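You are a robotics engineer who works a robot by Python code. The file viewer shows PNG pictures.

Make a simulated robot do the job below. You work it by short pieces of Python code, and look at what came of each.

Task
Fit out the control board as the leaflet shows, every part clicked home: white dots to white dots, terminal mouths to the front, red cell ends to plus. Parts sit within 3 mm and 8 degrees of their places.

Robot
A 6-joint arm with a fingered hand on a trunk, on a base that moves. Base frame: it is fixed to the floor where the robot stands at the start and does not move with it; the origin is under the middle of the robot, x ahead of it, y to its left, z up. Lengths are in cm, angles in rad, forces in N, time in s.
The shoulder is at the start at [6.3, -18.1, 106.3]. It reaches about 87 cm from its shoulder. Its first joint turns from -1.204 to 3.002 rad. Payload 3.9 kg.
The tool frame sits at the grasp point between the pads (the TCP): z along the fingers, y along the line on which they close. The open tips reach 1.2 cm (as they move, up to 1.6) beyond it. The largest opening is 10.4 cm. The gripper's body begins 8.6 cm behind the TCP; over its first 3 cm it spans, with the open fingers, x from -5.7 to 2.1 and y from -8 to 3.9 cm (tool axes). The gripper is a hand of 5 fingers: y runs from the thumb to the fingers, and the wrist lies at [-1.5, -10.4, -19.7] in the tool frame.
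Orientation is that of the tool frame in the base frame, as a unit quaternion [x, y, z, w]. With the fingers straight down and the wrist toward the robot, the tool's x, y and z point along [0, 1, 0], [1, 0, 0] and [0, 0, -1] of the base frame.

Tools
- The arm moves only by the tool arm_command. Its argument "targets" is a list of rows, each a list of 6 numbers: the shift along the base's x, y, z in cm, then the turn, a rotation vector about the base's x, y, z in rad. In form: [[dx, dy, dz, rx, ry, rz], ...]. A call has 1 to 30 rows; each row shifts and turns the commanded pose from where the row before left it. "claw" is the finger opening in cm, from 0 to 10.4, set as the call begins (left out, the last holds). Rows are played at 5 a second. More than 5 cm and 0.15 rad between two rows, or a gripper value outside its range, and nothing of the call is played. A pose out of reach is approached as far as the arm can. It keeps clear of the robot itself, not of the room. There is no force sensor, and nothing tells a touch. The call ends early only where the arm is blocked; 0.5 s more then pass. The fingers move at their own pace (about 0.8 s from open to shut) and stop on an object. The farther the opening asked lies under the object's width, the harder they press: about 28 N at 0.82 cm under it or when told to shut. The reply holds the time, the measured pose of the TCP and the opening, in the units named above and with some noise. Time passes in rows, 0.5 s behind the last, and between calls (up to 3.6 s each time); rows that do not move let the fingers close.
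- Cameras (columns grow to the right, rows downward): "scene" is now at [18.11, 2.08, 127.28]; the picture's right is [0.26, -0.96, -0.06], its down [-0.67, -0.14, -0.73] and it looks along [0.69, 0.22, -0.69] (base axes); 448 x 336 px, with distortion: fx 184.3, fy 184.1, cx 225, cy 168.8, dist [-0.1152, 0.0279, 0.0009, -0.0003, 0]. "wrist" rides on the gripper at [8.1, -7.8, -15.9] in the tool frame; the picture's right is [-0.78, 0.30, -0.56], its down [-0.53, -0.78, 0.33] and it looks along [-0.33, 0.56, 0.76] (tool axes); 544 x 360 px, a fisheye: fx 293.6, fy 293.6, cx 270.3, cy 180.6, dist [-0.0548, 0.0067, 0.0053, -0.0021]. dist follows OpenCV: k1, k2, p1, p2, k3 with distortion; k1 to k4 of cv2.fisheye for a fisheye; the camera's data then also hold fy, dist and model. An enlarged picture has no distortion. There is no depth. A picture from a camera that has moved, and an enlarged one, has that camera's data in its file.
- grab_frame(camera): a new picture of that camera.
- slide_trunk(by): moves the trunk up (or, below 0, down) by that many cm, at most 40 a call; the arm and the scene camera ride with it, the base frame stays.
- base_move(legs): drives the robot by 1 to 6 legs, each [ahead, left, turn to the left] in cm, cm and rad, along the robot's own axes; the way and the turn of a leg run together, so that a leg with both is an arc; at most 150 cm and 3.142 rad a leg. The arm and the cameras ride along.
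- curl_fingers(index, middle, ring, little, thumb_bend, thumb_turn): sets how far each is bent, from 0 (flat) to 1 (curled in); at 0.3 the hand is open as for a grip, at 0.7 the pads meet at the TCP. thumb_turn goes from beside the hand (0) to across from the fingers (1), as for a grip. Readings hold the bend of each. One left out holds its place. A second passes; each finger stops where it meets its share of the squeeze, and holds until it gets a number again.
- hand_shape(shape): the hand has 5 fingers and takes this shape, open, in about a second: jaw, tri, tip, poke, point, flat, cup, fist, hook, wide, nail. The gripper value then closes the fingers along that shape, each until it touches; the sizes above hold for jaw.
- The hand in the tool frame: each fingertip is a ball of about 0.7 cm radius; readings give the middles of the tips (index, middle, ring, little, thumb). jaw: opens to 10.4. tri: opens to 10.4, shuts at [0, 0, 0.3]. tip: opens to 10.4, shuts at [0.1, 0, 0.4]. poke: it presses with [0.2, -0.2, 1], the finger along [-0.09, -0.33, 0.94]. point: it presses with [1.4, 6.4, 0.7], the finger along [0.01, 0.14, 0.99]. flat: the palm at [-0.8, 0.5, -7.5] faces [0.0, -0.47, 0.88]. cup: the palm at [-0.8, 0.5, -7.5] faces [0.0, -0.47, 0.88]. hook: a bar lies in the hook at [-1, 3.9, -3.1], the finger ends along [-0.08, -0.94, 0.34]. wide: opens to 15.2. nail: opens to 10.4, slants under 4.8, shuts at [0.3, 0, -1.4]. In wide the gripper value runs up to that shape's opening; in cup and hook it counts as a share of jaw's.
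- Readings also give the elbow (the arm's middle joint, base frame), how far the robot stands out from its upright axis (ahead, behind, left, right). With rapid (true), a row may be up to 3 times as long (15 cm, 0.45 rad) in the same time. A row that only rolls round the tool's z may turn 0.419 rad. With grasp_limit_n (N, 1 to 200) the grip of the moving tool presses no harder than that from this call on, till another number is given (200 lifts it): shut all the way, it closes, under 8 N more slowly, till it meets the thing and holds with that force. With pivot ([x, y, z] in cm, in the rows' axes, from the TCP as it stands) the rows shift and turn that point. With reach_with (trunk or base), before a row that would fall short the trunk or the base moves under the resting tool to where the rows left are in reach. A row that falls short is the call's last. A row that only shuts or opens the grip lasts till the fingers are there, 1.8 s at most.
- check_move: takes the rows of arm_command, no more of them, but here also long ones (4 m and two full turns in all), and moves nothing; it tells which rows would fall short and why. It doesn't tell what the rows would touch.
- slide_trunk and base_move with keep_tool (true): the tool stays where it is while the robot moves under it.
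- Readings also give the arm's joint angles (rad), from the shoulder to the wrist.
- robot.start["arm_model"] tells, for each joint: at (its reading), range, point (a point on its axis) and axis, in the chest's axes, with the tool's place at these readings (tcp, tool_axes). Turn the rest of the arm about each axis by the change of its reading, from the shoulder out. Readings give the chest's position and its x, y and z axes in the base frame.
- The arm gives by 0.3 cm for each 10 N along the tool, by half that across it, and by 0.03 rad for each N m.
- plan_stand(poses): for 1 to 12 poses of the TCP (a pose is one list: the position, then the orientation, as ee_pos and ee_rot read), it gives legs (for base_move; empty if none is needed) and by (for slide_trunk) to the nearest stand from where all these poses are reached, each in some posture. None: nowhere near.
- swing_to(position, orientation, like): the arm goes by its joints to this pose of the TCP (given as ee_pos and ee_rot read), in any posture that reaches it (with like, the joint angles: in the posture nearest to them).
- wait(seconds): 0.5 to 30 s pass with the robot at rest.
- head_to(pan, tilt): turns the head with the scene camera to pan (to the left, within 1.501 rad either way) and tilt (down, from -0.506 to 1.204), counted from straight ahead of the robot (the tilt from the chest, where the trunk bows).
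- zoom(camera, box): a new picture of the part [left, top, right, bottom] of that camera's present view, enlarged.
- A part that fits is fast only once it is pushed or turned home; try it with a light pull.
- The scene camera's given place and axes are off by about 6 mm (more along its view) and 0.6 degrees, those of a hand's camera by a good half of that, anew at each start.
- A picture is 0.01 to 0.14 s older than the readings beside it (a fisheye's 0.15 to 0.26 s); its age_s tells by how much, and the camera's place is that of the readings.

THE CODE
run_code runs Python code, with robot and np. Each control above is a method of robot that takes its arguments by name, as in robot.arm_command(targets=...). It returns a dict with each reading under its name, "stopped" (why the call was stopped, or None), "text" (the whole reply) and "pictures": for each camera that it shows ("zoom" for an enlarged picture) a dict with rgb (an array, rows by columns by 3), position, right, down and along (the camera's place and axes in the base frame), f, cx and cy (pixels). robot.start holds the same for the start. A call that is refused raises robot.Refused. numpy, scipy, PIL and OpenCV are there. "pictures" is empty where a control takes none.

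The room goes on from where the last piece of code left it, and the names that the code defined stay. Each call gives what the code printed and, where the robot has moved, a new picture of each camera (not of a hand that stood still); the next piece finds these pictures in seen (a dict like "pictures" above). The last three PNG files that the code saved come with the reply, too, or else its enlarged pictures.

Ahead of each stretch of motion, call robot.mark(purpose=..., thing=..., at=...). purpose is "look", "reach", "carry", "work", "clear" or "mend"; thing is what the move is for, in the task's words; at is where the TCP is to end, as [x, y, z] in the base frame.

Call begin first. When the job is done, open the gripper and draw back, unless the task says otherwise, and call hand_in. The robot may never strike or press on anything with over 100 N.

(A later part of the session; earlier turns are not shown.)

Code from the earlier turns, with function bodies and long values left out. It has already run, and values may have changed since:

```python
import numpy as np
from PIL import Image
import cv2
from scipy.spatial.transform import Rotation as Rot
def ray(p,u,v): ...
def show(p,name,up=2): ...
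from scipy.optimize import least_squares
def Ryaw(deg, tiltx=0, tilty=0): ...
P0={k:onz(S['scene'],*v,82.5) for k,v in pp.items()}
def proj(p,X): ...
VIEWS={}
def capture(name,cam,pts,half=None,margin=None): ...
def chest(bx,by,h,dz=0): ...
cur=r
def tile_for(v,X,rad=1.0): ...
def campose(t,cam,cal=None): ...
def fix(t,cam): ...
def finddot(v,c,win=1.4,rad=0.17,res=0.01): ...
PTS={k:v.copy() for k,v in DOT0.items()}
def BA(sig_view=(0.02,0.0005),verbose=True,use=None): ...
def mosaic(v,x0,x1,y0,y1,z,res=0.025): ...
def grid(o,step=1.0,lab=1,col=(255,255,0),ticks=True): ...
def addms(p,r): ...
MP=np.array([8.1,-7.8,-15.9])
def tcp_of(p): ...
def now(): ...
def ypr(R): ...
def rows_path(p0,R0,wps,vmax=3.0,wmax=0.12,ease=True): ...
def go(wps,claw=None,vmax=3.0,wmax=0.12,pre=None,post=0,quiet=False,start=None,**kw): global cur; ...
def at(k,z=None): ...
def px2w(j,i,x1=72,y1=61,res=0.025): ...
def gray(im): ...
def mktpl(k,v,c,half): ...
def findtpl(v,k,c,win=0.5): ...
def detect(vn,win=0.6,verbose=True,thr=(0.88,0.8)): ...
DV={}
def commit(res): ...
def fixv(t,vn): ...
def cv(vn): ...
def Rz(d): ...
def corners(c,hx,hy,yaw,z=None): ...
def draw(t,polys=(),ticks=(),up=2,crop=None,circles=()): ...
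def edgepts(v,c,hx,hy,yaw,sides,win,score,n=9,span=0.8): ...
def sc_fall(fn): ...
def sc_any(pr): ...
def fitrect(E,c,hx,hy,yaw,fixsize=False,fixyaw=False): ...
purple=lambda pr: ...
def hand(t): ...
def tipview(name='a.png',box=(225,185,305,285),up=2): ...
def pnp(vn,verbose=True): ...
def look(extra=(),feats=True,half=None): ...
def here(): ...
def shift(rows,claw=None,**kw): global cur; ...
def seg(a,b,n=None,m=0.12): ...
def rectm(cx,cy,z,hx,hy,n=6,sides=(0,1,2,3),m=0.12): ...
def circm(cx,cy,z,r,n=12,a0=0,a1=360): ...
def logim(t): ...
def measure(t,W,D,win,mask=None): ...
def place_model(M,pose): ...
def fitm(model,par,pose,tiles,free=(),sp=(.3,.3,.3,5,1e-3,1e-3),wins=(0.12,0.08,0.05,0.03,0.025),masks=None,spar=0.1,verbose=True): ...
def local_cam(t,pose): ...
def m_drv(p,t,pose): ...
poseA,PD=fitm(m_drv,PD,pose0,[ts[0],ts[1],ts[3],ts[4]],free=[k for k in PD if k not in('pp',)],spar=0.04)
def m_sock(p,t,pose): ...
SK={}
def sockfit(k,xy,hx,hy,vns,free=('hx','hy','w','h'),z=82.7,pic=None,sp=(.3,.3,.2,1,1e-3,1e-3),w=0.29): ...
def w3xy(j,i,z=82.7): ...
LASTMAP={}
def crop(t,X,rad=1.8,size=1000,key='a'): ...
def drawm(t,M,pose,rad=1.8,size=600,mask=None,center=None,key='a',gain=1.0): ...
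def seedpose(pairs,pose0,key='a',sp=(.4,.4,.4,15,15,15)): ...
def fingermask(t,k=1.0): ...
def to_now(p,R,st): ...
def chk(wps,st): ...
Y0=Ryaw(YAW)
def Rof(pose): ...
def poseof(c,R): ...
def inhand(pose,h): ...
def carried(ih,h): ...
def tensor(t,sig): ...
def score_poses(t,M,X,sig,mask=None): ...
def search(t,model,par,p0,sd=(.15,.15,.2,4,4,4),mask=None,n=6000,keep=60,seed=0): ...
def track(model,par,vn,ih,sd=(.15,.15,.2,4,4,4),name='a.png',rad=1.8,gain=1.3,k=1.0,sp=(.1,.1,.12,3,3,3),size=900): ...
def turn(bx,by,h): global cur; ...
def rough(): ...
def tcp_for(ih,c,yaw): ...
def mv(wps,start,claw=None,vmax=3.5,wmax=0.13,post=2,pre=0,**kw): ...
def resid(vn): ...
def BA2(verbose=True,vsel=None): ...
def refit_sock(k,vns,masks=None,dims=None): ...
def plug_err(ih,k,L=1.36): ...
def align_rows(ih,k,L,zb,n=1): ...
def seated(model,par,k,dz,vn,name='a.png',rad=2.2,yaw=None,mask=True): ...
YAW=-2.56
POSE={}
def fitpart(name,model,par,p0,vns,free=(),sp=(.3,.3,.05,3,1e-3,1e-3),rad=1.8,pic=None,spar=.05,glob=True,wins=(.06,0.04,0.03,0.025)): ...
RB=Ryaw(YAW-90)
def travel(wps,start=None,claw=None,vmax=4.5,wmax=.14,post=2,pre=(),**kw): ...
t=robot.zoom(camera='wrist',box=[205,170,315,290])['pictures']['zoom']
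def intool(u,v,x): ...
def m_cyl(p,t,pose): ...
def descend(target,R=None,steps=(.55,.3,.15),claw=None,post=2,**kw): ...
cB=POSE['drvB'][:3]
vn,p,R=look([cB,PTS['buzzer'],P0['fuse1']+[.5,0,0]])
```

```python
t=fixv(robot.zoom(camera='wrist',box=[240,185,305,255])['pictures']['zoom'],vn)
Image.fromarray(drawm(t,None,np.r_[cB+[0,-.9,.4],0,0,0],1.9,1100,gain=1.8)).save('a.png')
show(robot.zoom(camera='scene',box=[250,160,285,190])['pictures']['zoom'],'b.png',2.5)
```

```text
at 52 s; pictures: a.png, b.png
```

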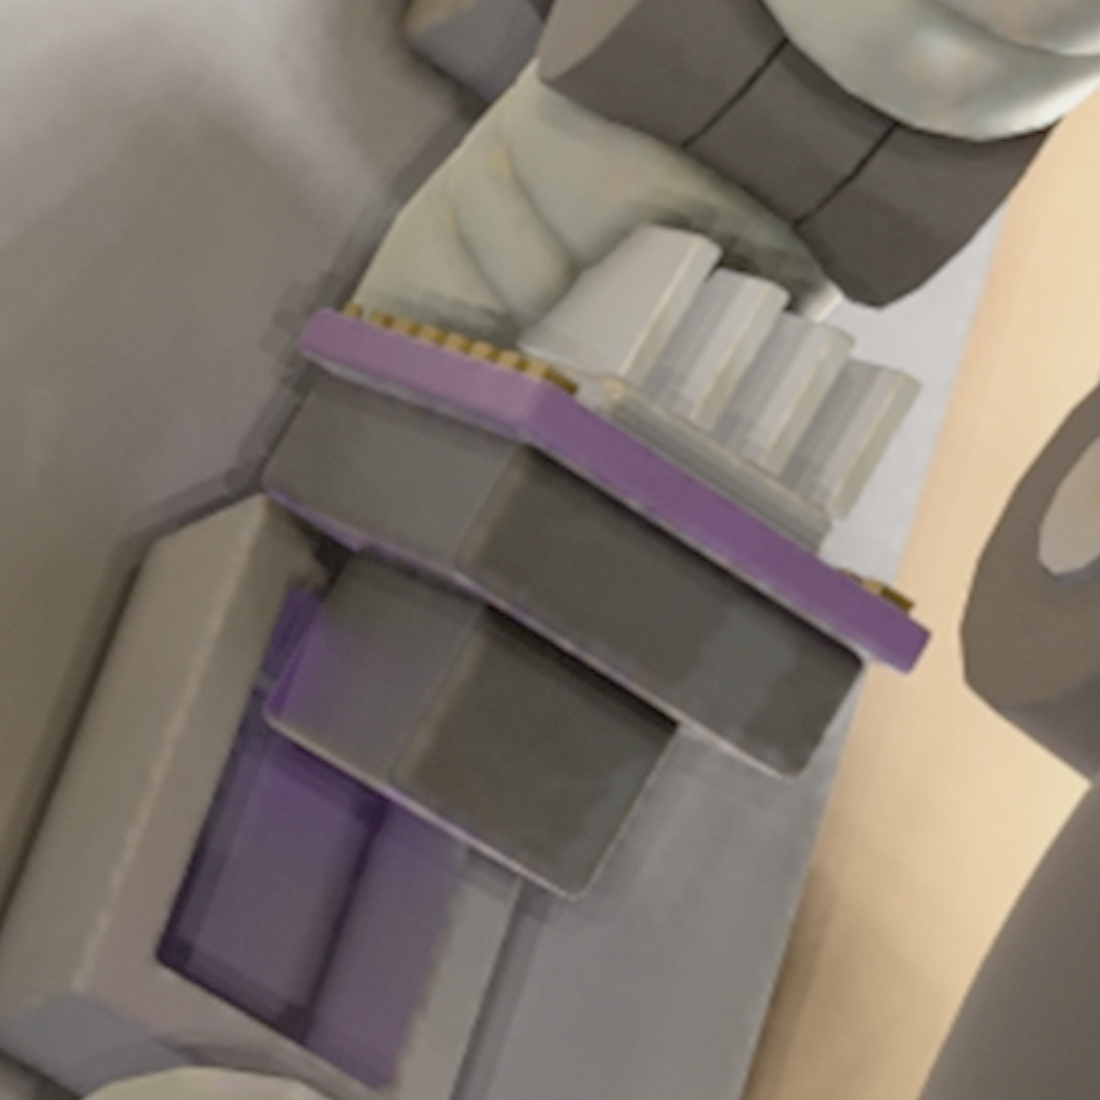

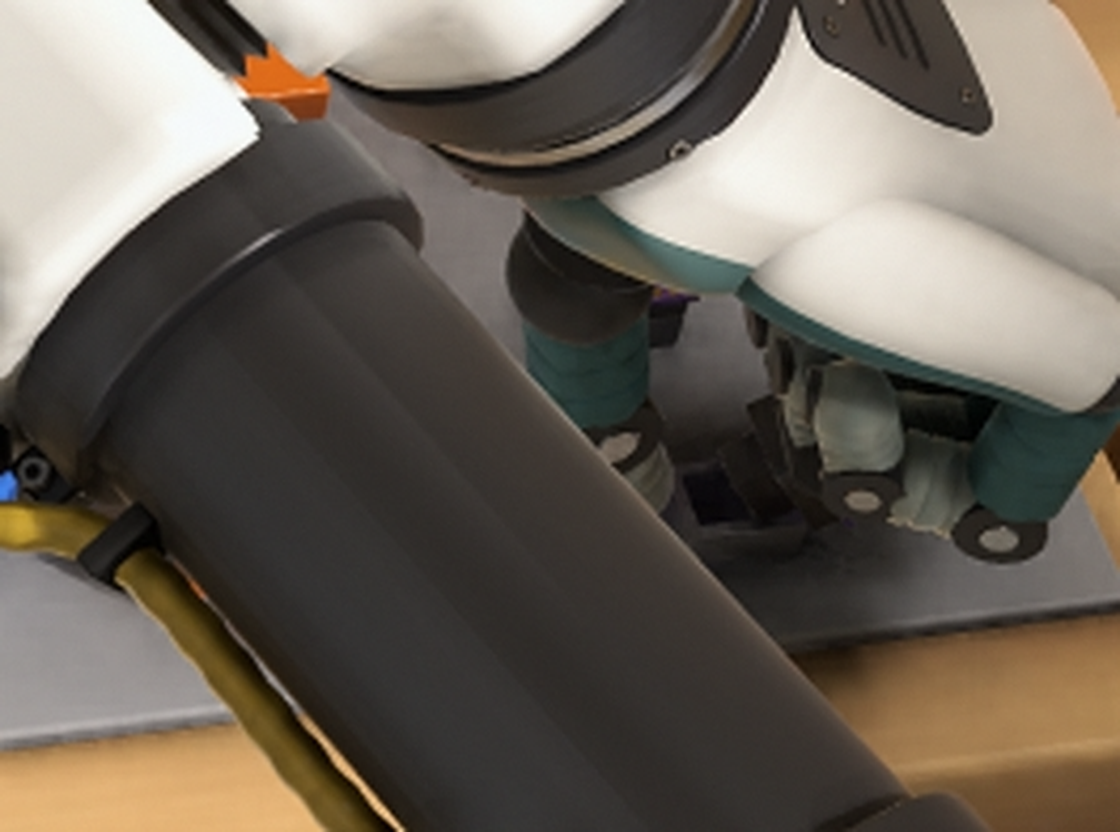

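```python
tt,A=LASTMAP['a']
U=np.array([(322,310),(555,390),(930,635),(908,673),(302,348),(262,482),(455,573),(795,778),(263,712),(392,787),(578,898),(918,383),(680,728)],float)
def LP(x):
    hh,px,py,L,bx,by=x;hx,hy=.85,1.1
    return np.array([(-hx,hy,0),(-hx,-hy,0),(hx,-hy,0),(hx,-hy,-.16),(-hx,hy,-.16),(-bx,by,-hh),(-bx,-by,-hh),(bx,-by,-hh),(-px,py,-L),(-px,-py,-L),(px,-py,-L),(.5,-.81,.72),(px,-py,-hh)])
def res(x):
    R=Rot.from_rotvec(x[3:6]).as_matrix()@Rz(177.4);W=LP(x[6:])@R.T+x[:3]
    return np.r_[((proj(tt,W)@A[:,:2].T+A[:,2]-U)/3).ravel(),(x[:3]-[55.28,7.9,82.4])/[.15,1,1]]
s=least_squares(res,[55.28,7.9,82.4,1.0,0,0,.68,.4,.65,1.3,.75,1.]);x=s.x;print(x[:3].round(2),np.degrees(x[3:6]).round(1),x[6:].round(2),np.abs(s.fun).max().round(1))
Rb=Rot.from_rotvec(x[3:6]).as_matrix()@Rz(177.4);print((LP(x[6:])@Rb.T+x[:3]).round(2));print('com',(x[:3]+Rb@[0,-.03,-.35]).round(2),'index',(p+R@[0,1.97,.2]).round(2) if False else here()[0]+here()[1]@[0,1.97,.2])
```

```text
[54.91  7.49 82.15] [64.  -2.9  0.6] [0.68 0.42 0.64 1.39 0.75 0.95] 2.7
[[55.75  6.97 81.17]
 [55.78  7.94 83.15]
 [54.08  8.   83.14]
 [54.08  8.14 83.07]
 [55.75  7.12 81.1 ]
 [55.68  7.66 81.  ]
 [55.7   8.49 82.72]
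 [54.2   8.54 82.71]
 [55.37  8.44 80.97]
 [55.39  9.01 82.12]
 [54.55  9.04 82.12]
 [54.4   7.21 83.19]
 [54.53  8.4  82.43]]
com [54.93  7.81 82.03] index [55.17333387  7.19130382 81.90196737]
at 52 s; pictures: none, as the robot has not moved
```

```python
def res2(x):
    R=Rot.from_rotvec(x[3:6]).as_matrix()@Rz(177.4);W=LP(x[6:])@R.T+x[:3]
    return np.r_[res(x)[:-3],(W[5,2]-81.66)/.02]
s=least_squares(res2,x+[.37,.42,.74,0,0,0,0,0,0,0,0,0]);x=s.x;print(x[:3].round(2),np.degrees(x[3:6]).round(1),x[6:].round(2),np.abs(s.fun).max().round(1))
Rb=Rot.from_rotvec(x[3:6]).as_matrix()@Rz(177.4);print((LP(x[6:])@Rb.T+x[:3]).round(2));print('com',(x[:3]+Rb@[0,-.03,-.35]).round(2))
pn=np.r_[cB[:2],81.66,YAW,0,0]
p,R=here()
im=drawm(tt,m_sock(dict(hx=.75,hy=1,w=.24,h=.72),tt,pn),pn,2.6,1100,gain=1.8,center=cB+[0,-.5,0]);A=LASTMAP['a'][1]
for X,r_ in((p+R@cur['fingertips'][0],.7),(p+R@cur['fingertips'][4],.7)):
    u=proj(tt,X)[0]@A[:,:2].T+A[:,2];cv2.circle(im,tuple(u.astype(int)),int(r_*tt['f']*A[0,0]/((X-tt['position'])@tt['along'])),(255,0,0),1)
Image.fromarray(im).save('a.png')
capture('s7','scene',[cB+[0,0,0]]+[SK[k][:3] for k in('S3','F1','proc','T2','radio')]+[P0['drvD'],P0['term2']],half=20);DV['s7']=DV['s5'].copy();detect('s7',.5,False);pnp('s7')
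ts_=cv('s7')['tiles'][0];W=LP(x[6:])@Rb.T+x[:3]
im=draw(ts_,[corners(pn[:3],.75,1,YAW),x[:3]+np.array([[.85,1.1,0],[.85,-1.1,0],[-.85,-1.1,0],[-.85,1.1,0]])@Rb.T],up=5,crop=(cB,4),circles=[(p+R@cur['fingertips'][i],.7) for i in(0,4)])
Image.fromarray((255*(im/255.)**.55).astype(np.uint8)).save('b.png')
```

```text
[55.24  7.83 82.74] [63.9 -2.2 -0.5] [0.65 0.4  0.65 1.34 0.72 0.93] 4.6
[[56.05  7.31 81.74]
 [56.12  8.27 83.72]
 [54.42  8.35 83.74]
 [54.43  8.49 83.67]
 [56.05  7.45 81.67]
 [55.95  7.97 81.61]
 [56.01  8.79 83.28]
 [54.57  8.86 83.3 ]
 [55.66  8.73 81.56]
 [55.7   9.3  82.73]
 [54.91  9.33 82.74]
 [54.74  7.56 83.79]
 [54.88  8.72 83.04]]
com [55.25  8.16 82.61]
s7 n 20 rms 0.006 max 0.014 dv [ 0.   -0.03 -0.02] [-0.2  0.2  0.3]
at 52 s; pictures: a.png, b.png
```

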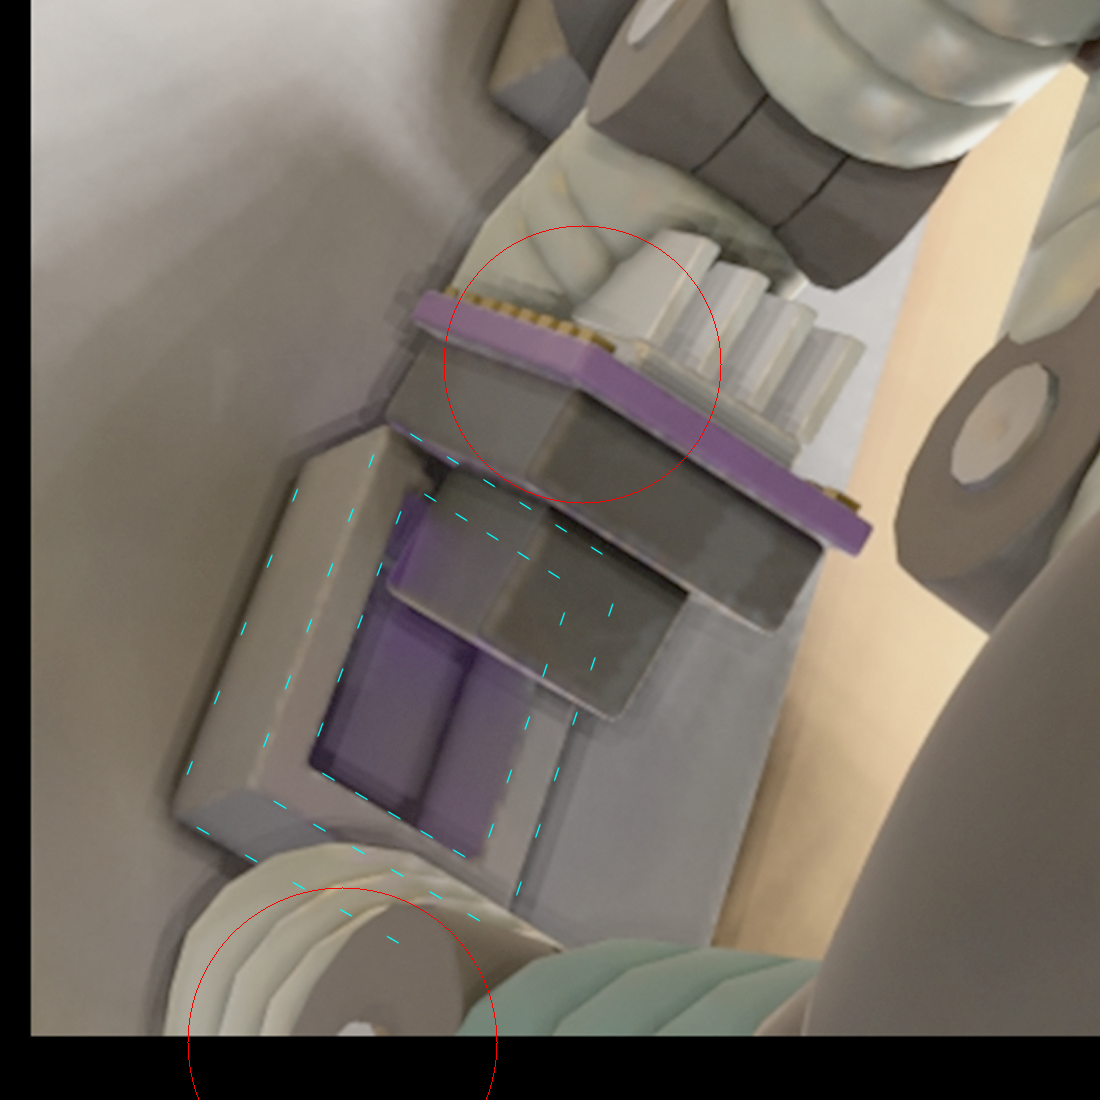

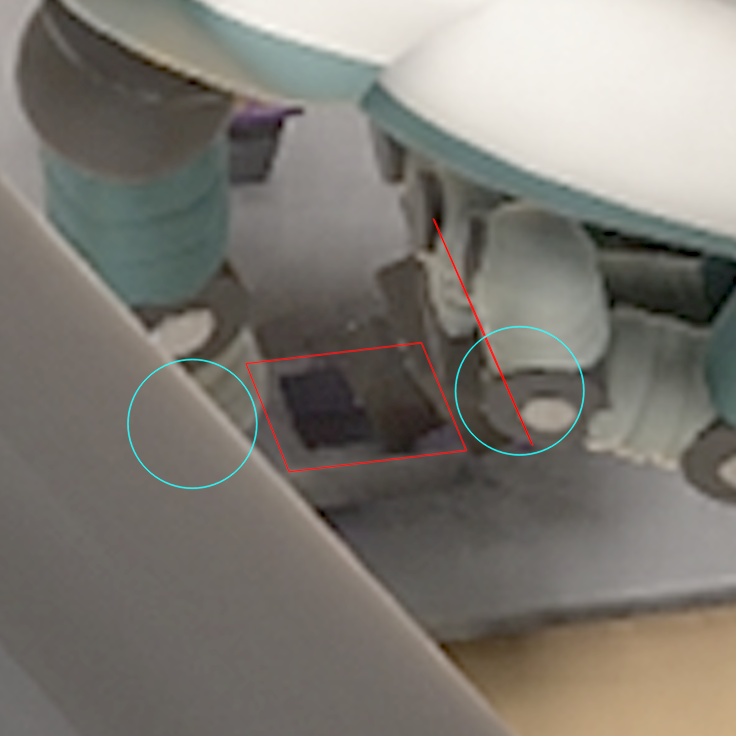

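```python
def boxes_drv(R,o):
    out=[]
    for hx,hy,z0,z1 in((.85,1.1,0,-.16),(.75,1.0,-.16,-.68),(.41,.65,-.68,-1.36)):
        for z in(z0,z1):out.append(o+np.array([[hx,hy,z],[hx,-hy,z],[-hx,-hy,z],[-hx,hy,z]])@R.T)
        out.append(o+np.array([[hx,hy,z0],[hx,-hy,z0],[hx,-hy,z1],[hx,hy,z1]])@R.T)
    return out
st_=[np.asarray(robot.zoom(camera='scene',box=[258,166,280,184])['pictures']['zoom']['rgb']).astype(float) for _ in range(6)]
ts_=fixv(robot.zoom(camera='scene',box=[258,166,280,184])['pictures']['zoom'],'s7');ts_['rgb']=(255*np.clip(np.mean(st_,0)/140.,0,1)**.7).astype(np.uint8)
a=draw(ts_,[],up=2.5);b=draw(ts_,boxes_drv(Rb,x[:3]),up=2.5)
Image.fromarray(a).save('a.png');Image.fromarray(b).save('b.png');print(ts_['f'],cur['time_s'])
```

```text
2535.3 52.2
at 52 s; pictures: a.png, b.png
```

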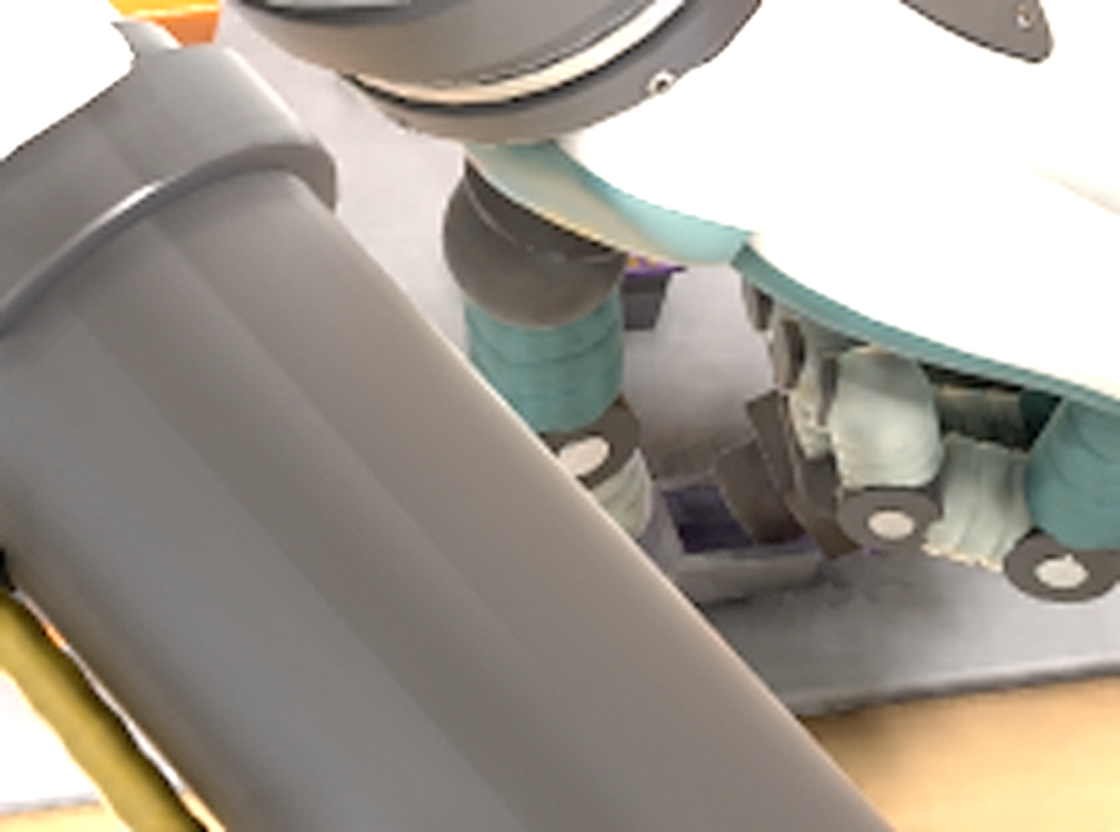

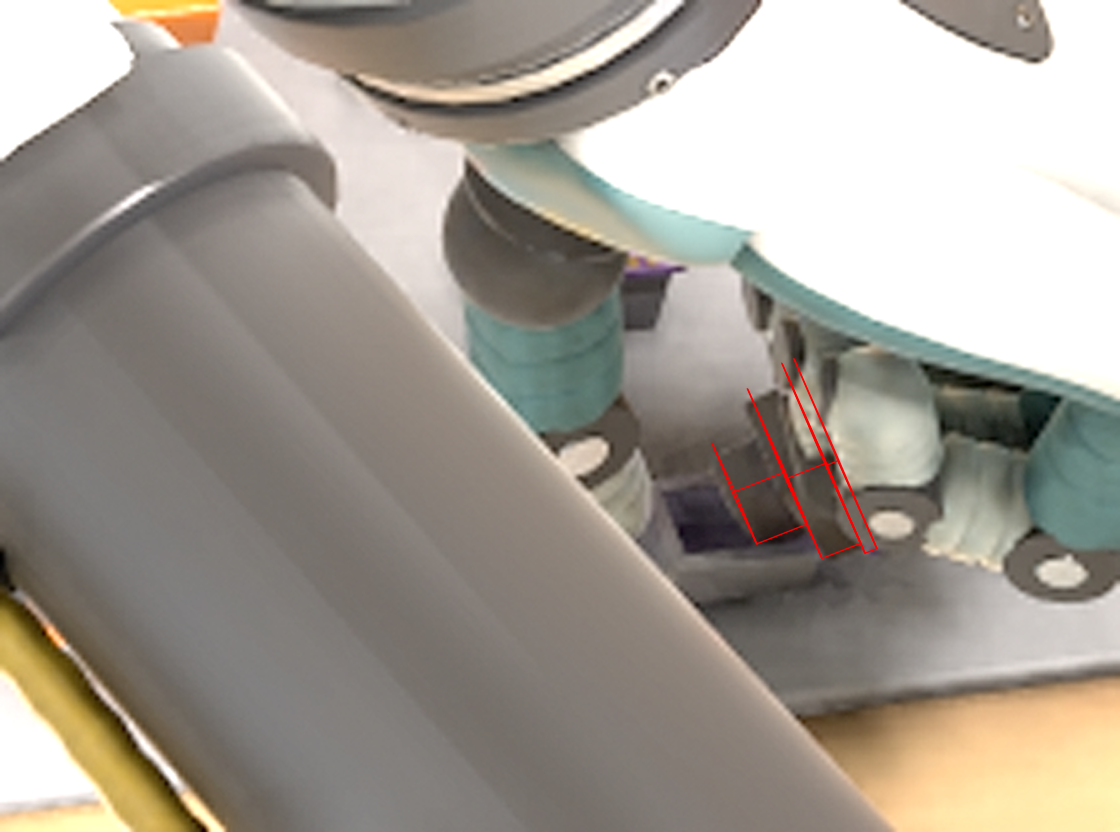

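```python
robot.mark(purpose='mend',thing='reversed driver',at=[55.26,9.25,83.7])
shift([[0,0,.15]]*3+[[0,.02,.2]]*6+[[0,0,0]]*3)
vn,p,R=look([cB,PTS['buzzer'],P0['fuse1']+[.5,0,0]])
tipview('a.png',(205,170,315,290));
```

```text
t 55.0 ee [55.35, 9.53, 83.72] [-92.63  -0.58   0.22] w 1.91 tips [0.04, 1.9, 0.42] [-0.04, -1.77, 0.29]
w18 n 6 rms 0.005 max 0.009 dv [-0.12 -0.12 -0.26] [ 0.3 -0.1  1.9]
  map tcp [55.287  9.351 83.744] [-9.252e+01  2.000e-02 -9.000e-02]
at 55 s; pictures: scene, wrist, a.png
```

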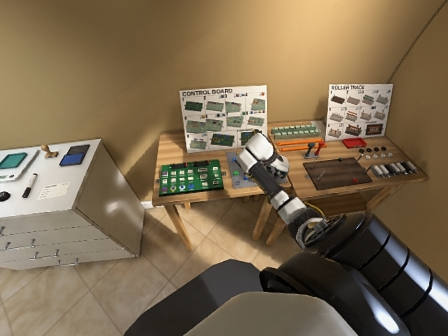

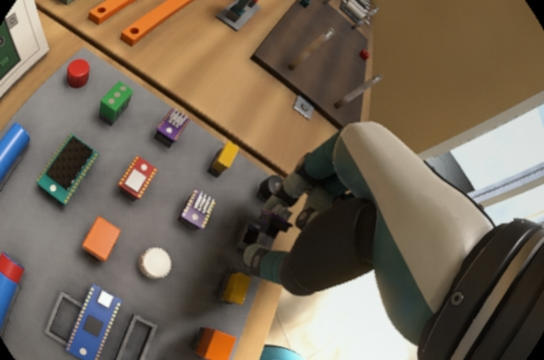

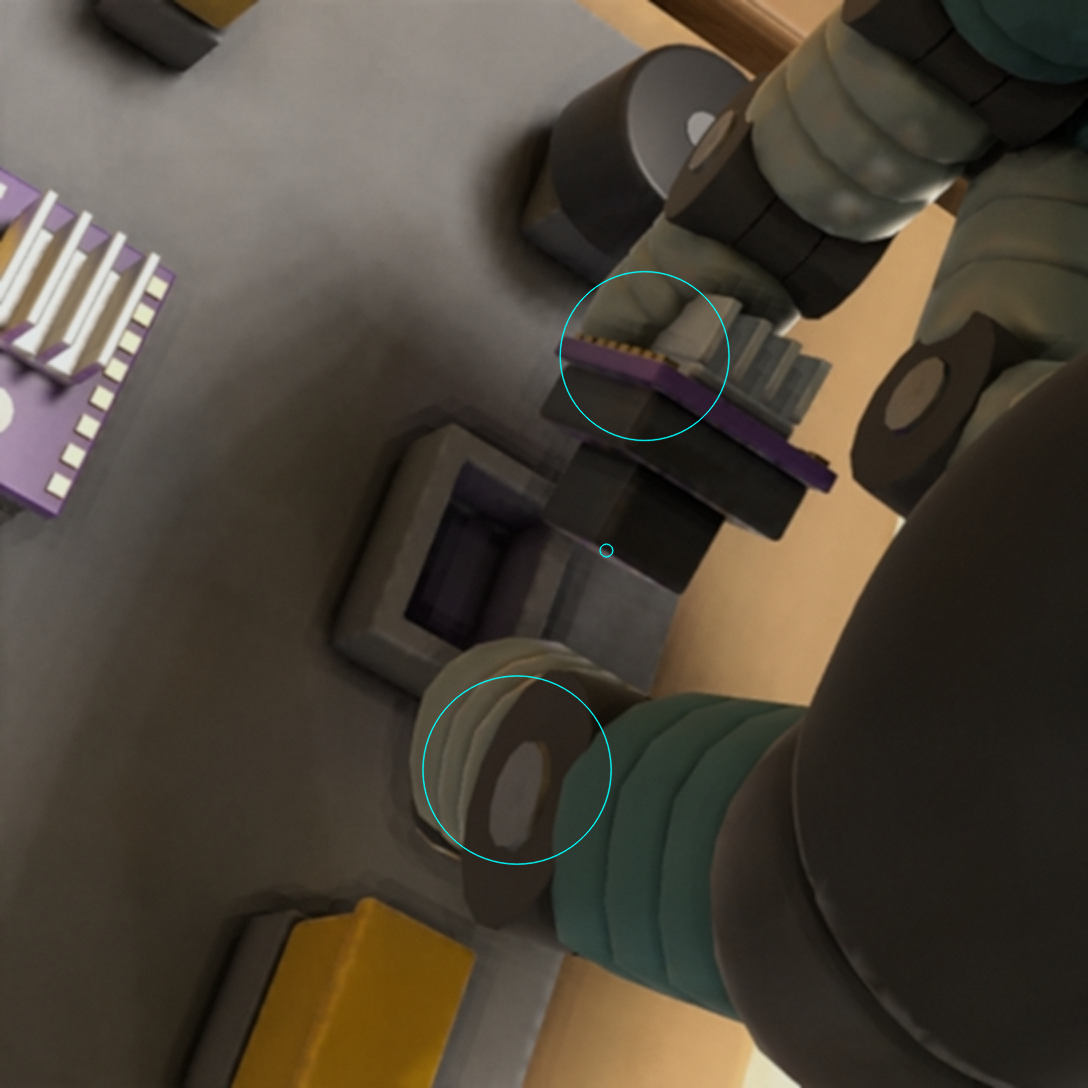

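```python
def m_side(p,t,pose):
    o=[]
    for hx,hy,z0,z1 in((.85,1.1,0,-.16),(.75,1.0,None,-.68),(.41,.65,None,-1.36)):
        for z in(z0,z1):
            if z is not None:o+=seg((-hx,hy,z),(-hx,-hy,z),5)+seg((-hx,-hy,z),(hx,-hy,z),5)
    for hx,hy,z0,z1 in((.75,1.0,-.2,-.68),(.41,.65,-.75,-1.36)):
        o+=seg((-hx,hy,z0),(-hx,hy,z1),3)+seg((hx,-hy,z0),(hx,-hy,z1),3)+seg((-hx,-hy,z0),(-hx,-hy,z1),2)
    return o
pose17=poseof(x[:3],Rb);IHs=inhand(pose17,hand(cv('w17')['full']));print(pose17.round(2),IHs[0].round(2))
p17,_=fitm(m_side,{},pose17,[tt],sp=(.02,.1,.1,3,3,3),wins=(.08,.05,.03));IHs=inhand(p17,hand(cv('w17')['full']))
pz,IHs2=track(m_side,{},'w18',IHs,sd=(.1,.15,.15,4,4,4),gain=1.9,rad=2,k=.8,sp=(.03,.1,.1,3,3,3))
```

```text
[ 55.24   7.83  82.74 176.87  63.87  -2.5 ] [ 0.04  1.33 -0.64]
pose [55.251  7.845 82.729] [176.1  65.1  -3.3] sd [0.014 0.014 0.026] [0.2 0.2 0.3] {} used 53/56 inl 0.60
  search [ 55.18   8.12  84.28 174.89  64.98  -2.25] 0.938
pose [55.212  8.158 84.349] [174.4  64.9  -2.3] sd [0.016 0.015 0.029] [0.3 0.2 0.3] {} used 54/56 inl 0.67
  in hand [-0.023  1.196 -0.604] moved [-0.073 -0.12   0.025] [-0.3 -2.1  0.2]
at 55 s; pictures: a.png
```

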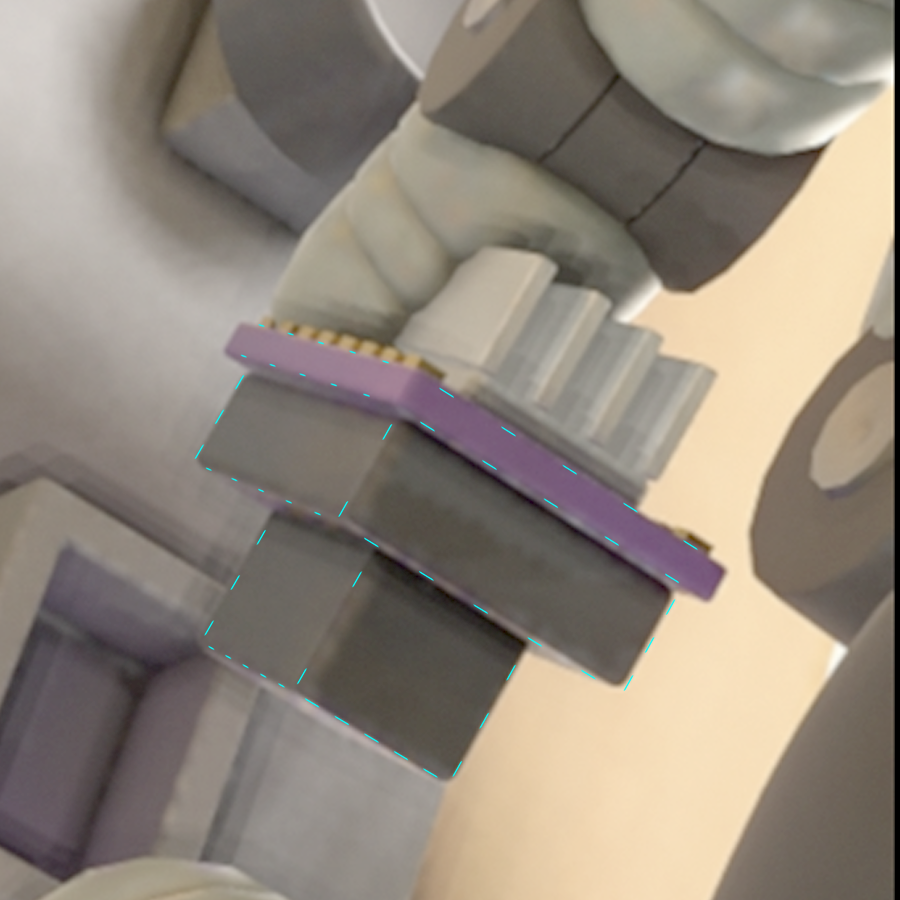

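```python
robot.mark(purpose='mend',thing='reversed driver',at=[62,28,84.6])
p,R=here()
travel([(p+[0,.2,1.0],R),(p+[1,3,2.0],Ryaw(-80)),((61,22,85.8),Ryaw(-25)),((62.5,28,84.6),Y0)],vmax=3.5,wmax=.13,post=0)
cur=robot.curl_fingers(index=0.3,thumb_bend=0.1);print(cur['stopped'],cur['bend'],cur['fingertips'],cur['ee_pos'])
p,R=rough();Xt=p+R@cur['fingertips'][0]
vn,p,R=look([Xt+[-1,0,0]])
Image.fromarray(drawm(tile_for(cv(vn),Xt+[-1,0,0]),None,np.r_[Xt+[-.9,0,.2],0,0,0],2.2,1000,gain=1.4)).save('a.png')
```

```text
t 58.5 ee [62.56, 28.12, 84.68] [-2.76  0.4   0.41] w 1.88 tips [0.04, 1.8, 0.47] [-0.04, -1.77, 0.29]
  q [ 0.21  0.33  0.    1.7   0.04 -1.31  0.5 ]
None [0.36, 0.93, 0.95, 0.96, 0.07, 1.0] [[-0.4, 4.95, 0.43], [-0.75, -0.3, -4.7], [-2.43, -0.7, -5.53], [-3.63, -0.8, -6.28], [-0.8, -7.31, -0.5]] [62.57, 28.13, 84.67]
w19 n 17 rms 0.005 max 0.017 dv [ 0.07  0.01 -0.08] [ 0.8 -0.1 -0.4]
  map tcp [62.624 27.845 84.535] [-2.64  0.06  0.16]
at 61 s; pictures: scene, wrist, a.png
```

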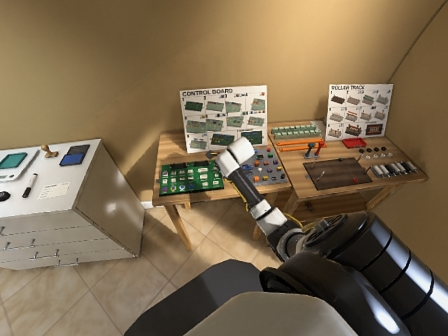

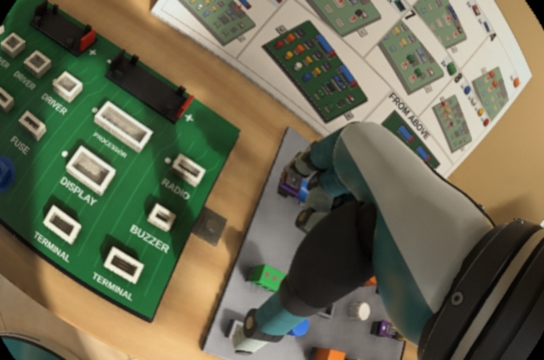

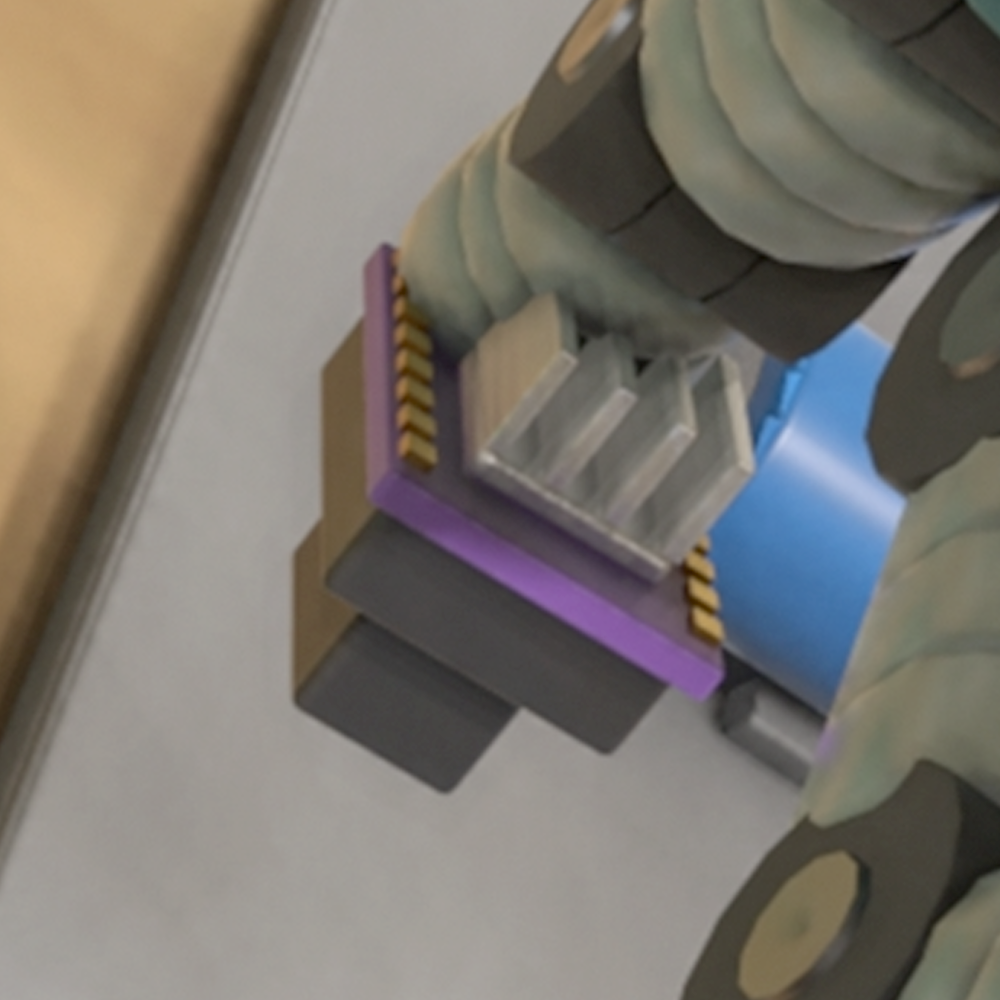

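```python
hx,hy=.85,1.1
pr=[((-hx,hy,0),(385,243)),((-hx,-hy,0),(390,480)),((hx,-hy,0),(724,670)),((hx,-hy,-.16),(703,699)),((-.75,-1,-.68),(326,582)),((.75,-1,-.68),(608,755)),((-.75,1,-.68),(322,372)),((-.41,-.65,-1.36),(294,700)),((.41,-.65,-1.36),(447,795)),((-.41,.65,-1.36),(293,555)),((.5,-.81,.72),(755,468)),((.5,.19,.72),(730,355)),((-.5,.19,.72),(550,295))]
p0=np.r_[Xt+[-.9,0,.5],-92.5,0,35]
pz=seedpose(pr,p0,sp=(.5,.5,.5,15,20,20));t=LASTMAP['a'][0]
m_full=lambda p,t,pose:m_side(p,t,pose)+[o for o in m_drv(PD,t,pose)[26:]]
pz,_=fitm(m_full,{},pz,[t],sp=(.3,.3,.3,3,3,3),wins=(.06,.04,.03));IHs=inhand(pz,here());print(IHs[0].round(2),cur['fingertips'][0])
Image.fromarray(drawm(t,m_full({},t,pz),pz,2.2,900,gain=1.4)).save('a.png')
```

```text
seed [ 67.07  26.9   84.02 -94.48  -3.41  32.5 ] rms px 9.1
pose [66.802 27.119 84.399] [-95.9  -3.5  33.4] sd [0.021 0.017 0.031] [0.2 0.1 0.2] {} used 123/154 inl 0.50
[-0.53  4.21  0.13] [-0.4, 4.95, 0.43]
at 61 s; pictures: a.png
```

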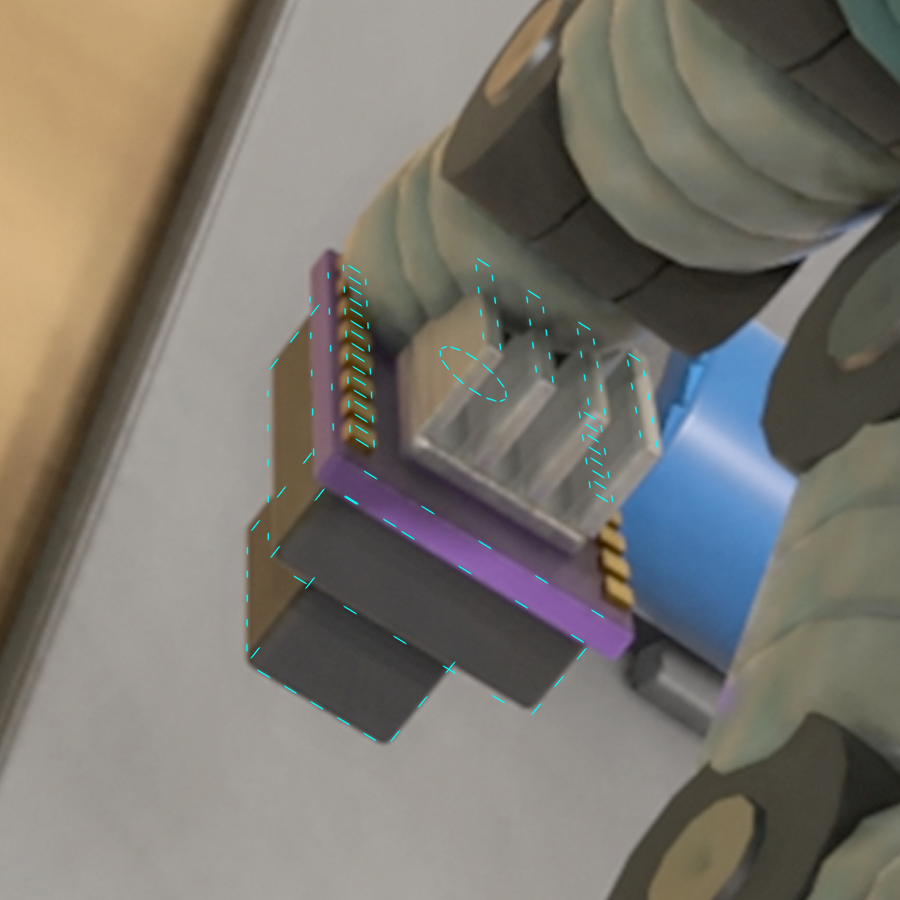

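```python
cur=robot.curl_fingers(index=0.13);print(cur['stopped'],cur['bend'],cur['fingertips'],cur['ee_pos'])
p,R=here();Xt=p+R@cur['fingertips'][0]
vn,p,R=look([Xt+[-1,0,0]])
Image.fromarray(drawm(tile_for(cv(vn),Xt+[-1,0,0]),None,np.r_[Xt+[-1,0,0],0,0,0],2.2,1000,gain=1.4)).save('a.png')
```

```text
None [0.23, 0.93, 0.95, 0.96, 0.13, 1.0] [[-0.42, 6.95, -0.49], [-0.75, -0.3, -4.7], [-2.43, -0.7, -5.53], [-3.63, -0.8, -6.28], [-0.8, -7.31, -0.5]] [62.58, 28.13, 84.67]
w20 n 17 rms 0.004 max 0.016 dv [ 0.06  0.01 -0.08] [ 0.6 -0.2 -0.5]
  map tcp [62.623 27.848 84.535] [-2.64  0.08  0.16]
at 66 s; pictures: scene, wrist, a.png
```

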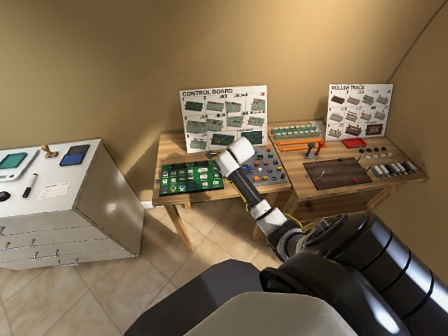

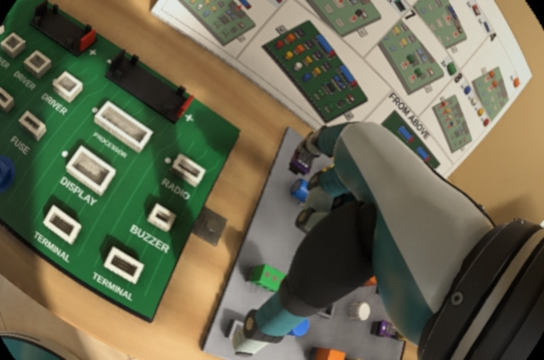

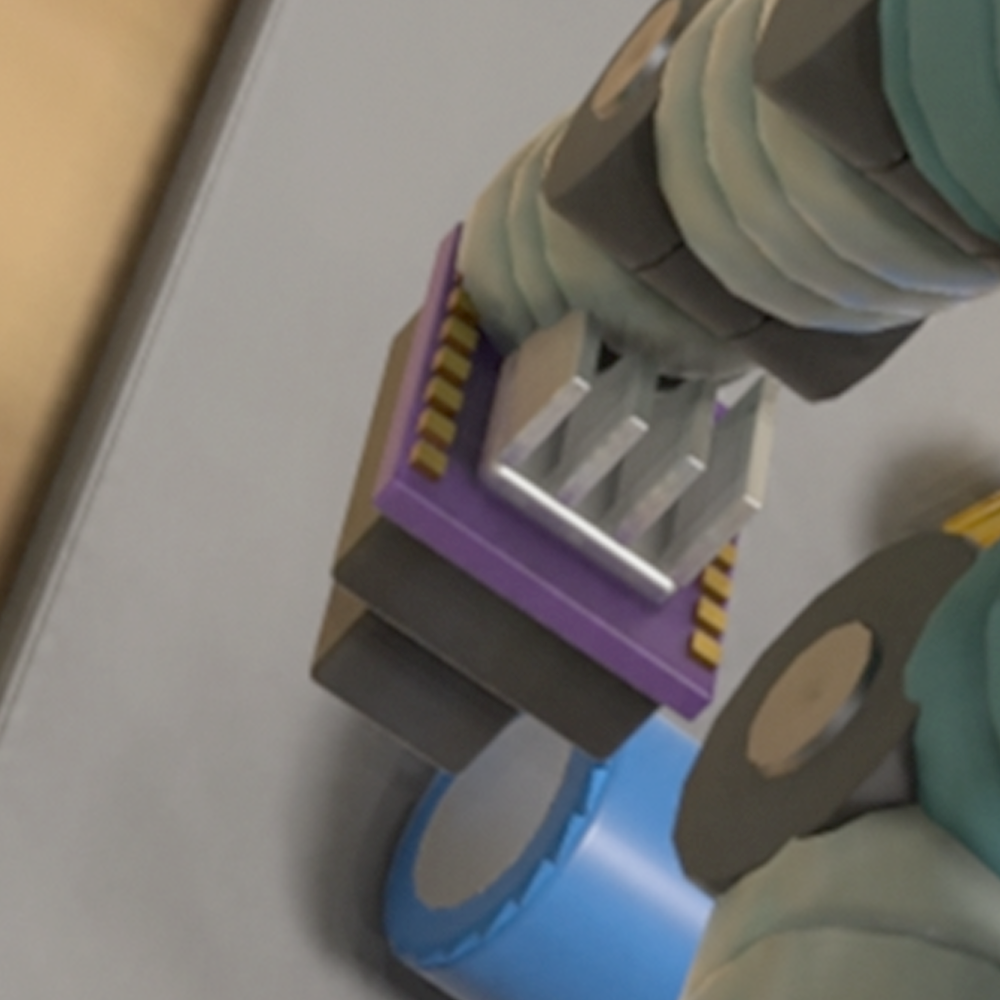

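```python
pr=[((-hx,hy,0),(461,222)),((-hx,-hy,0),(395,478)),((hx,-hy,0),(712,690)),((hx,-hy,-.16),(694,719)),((-.75,-1,-.68),(332,578)),((.75,-1,-.68),(603,762)),((-.75,1,-.68),(392,340)),((-.41,-.65,-1.36),(311,675)),((.41,-.65,-1.36),(452,775)),((.5,-.81,.72),(760,503)),((-.5,-.81,.72),(575,378)),((-.728,-.889,.057),(431,456)),((.728,-.889,.057),(710,645))]
pz=seedpose(pr,np.r_[Xt+[-1,0,.2],-95,0,15],sp=(.4,.4,.4,15,20,20));t=LASTMAP['a'][0]
def m_hang(p,t,pose):
    o=seg((-.85,1.1,-.16),(-.85,-1.1,-.16),5)+seg((-.85,-1.1,-.16),(.85,-1.1,-.16),6)+seg((-.85,-1.1,0),(.85,-1.1,0),4)+seg((.85,-1.1,0),(.85,-.2,0),3)
    for hx,hy,z0,z1 in((.75,1.0,-.25,-.68),(.41,.65,-.9,-1.36)):
        o+=seg((-hx,hy*.2,z1),(-hx,-hy,z1),4)+seg((-hx,-hy,z1),(hx,-hy,z1),5)+seg((hx,-hy,z0),(hx,-hy,z1),3)
    for s,ks in((-1,(3,4,5,6,7)),(1,(5,6,7))):
        for k in ks:o+=rectm(s*.728,(3.5-k)*.254,.057,.068,.068,1)
    for k in range(4):o+=seg(((k-1.5)*.3-.048,-.806,.718),((k-1.5)*.3+.048,-.806,.718),1)+seg(((k-1.5)*.3+.048,-.806,.2),((k-1.5)*.3+.048,-.806,.7),2)
    return o
pz,_=fitm(m_hang,{},pz,[t],sp=(.3,.3,.3,3,3,3),wins=(.06,.04,.03));IHs=inhand(pz,here());print(IHs[0].round(2),cur['fingertips'][0])
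Image.fromarray(drawm(t,m_hang({},t,pz),pz,2.2,900,gain=1.4)).save('a.png')
tp,tR=tcp_for(IHs,SK['S4'][:3]+[0,0,2.5],YAW);print(tp.round(2),ypr(tR),[(tp+tR@f).round(1) for f in cur['fingertips']],'cam',(tp+tR@MP).round(1))
```

```text
seed [ 68.92  26.85  84.98 -98.08  -4.7   19.43] rms px 2.9
pose [68.772 26.948 85.148] [-98.2  -4.6  19.3] sd [0.028 0.02  0.035] [0.2 0.1 0.2] {} used 86/86 inl 0.77
[-0.61  6.18 -0.62] [-0.42, 6.95, -0.49]
[65.03 39.75 82.65] [91.95  6.49 18.79] [array([65.3, 46.2, 85.3]), array([66.3, 38. , 86.9]), array([68.1, 37.5, 87.4]), array([69.4, 37.2, 88. ]), array([66.1, 32.7, 80.7])] cam [59.  26.7 95.8]
at 66 s; pictures: a.png
```

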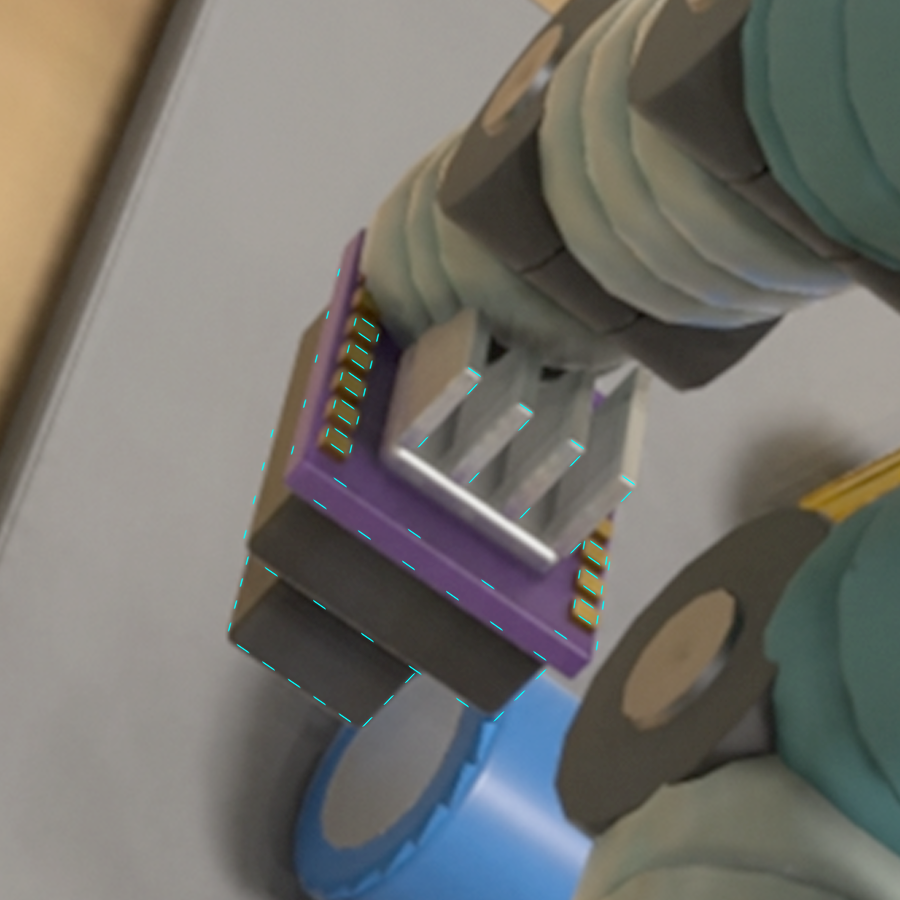

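```python
cur=robot.curl_fingers(index=0.0,thumb_turn=0.35);print(cur['stopped'],cur['bend'],cur['fingertips'],cur['ee_pos'])
p,R=here();Xt=p+R@cur['fingertips'][0]
vn,p,R=look([Xt+[-1,0,0]])
Image.fromarray(drawm(tile_for(cv(vn),Xt+[-1,0,0]),None,np.r_[Xt+[-1,0,0],0,0,0],2.2,1000,gain=1.4)).save('a.png')
```

```text
None [0.05, 0.93, 0.95, 0.96, 0.23, 0.8] [[0.68, 8.99, -1.79], [-0.75, -0.3, -4.7], [-2.43, -0.7, -5.53], [-3.63, -0.8, -6.28], [2.65, -7.16, -0.64]] [62.58, 28.13, 84.68]
w21 n 16 rms 0.004 max 0.016 dv [ 0.07  0.01 -0.08] [ 0.6 -0.2 -0.4]
  map tcp [62.624 27.848 84.541] [-2.64  0.07  0.16]
at 69 s; pictures: scene, wrist, a.png
```

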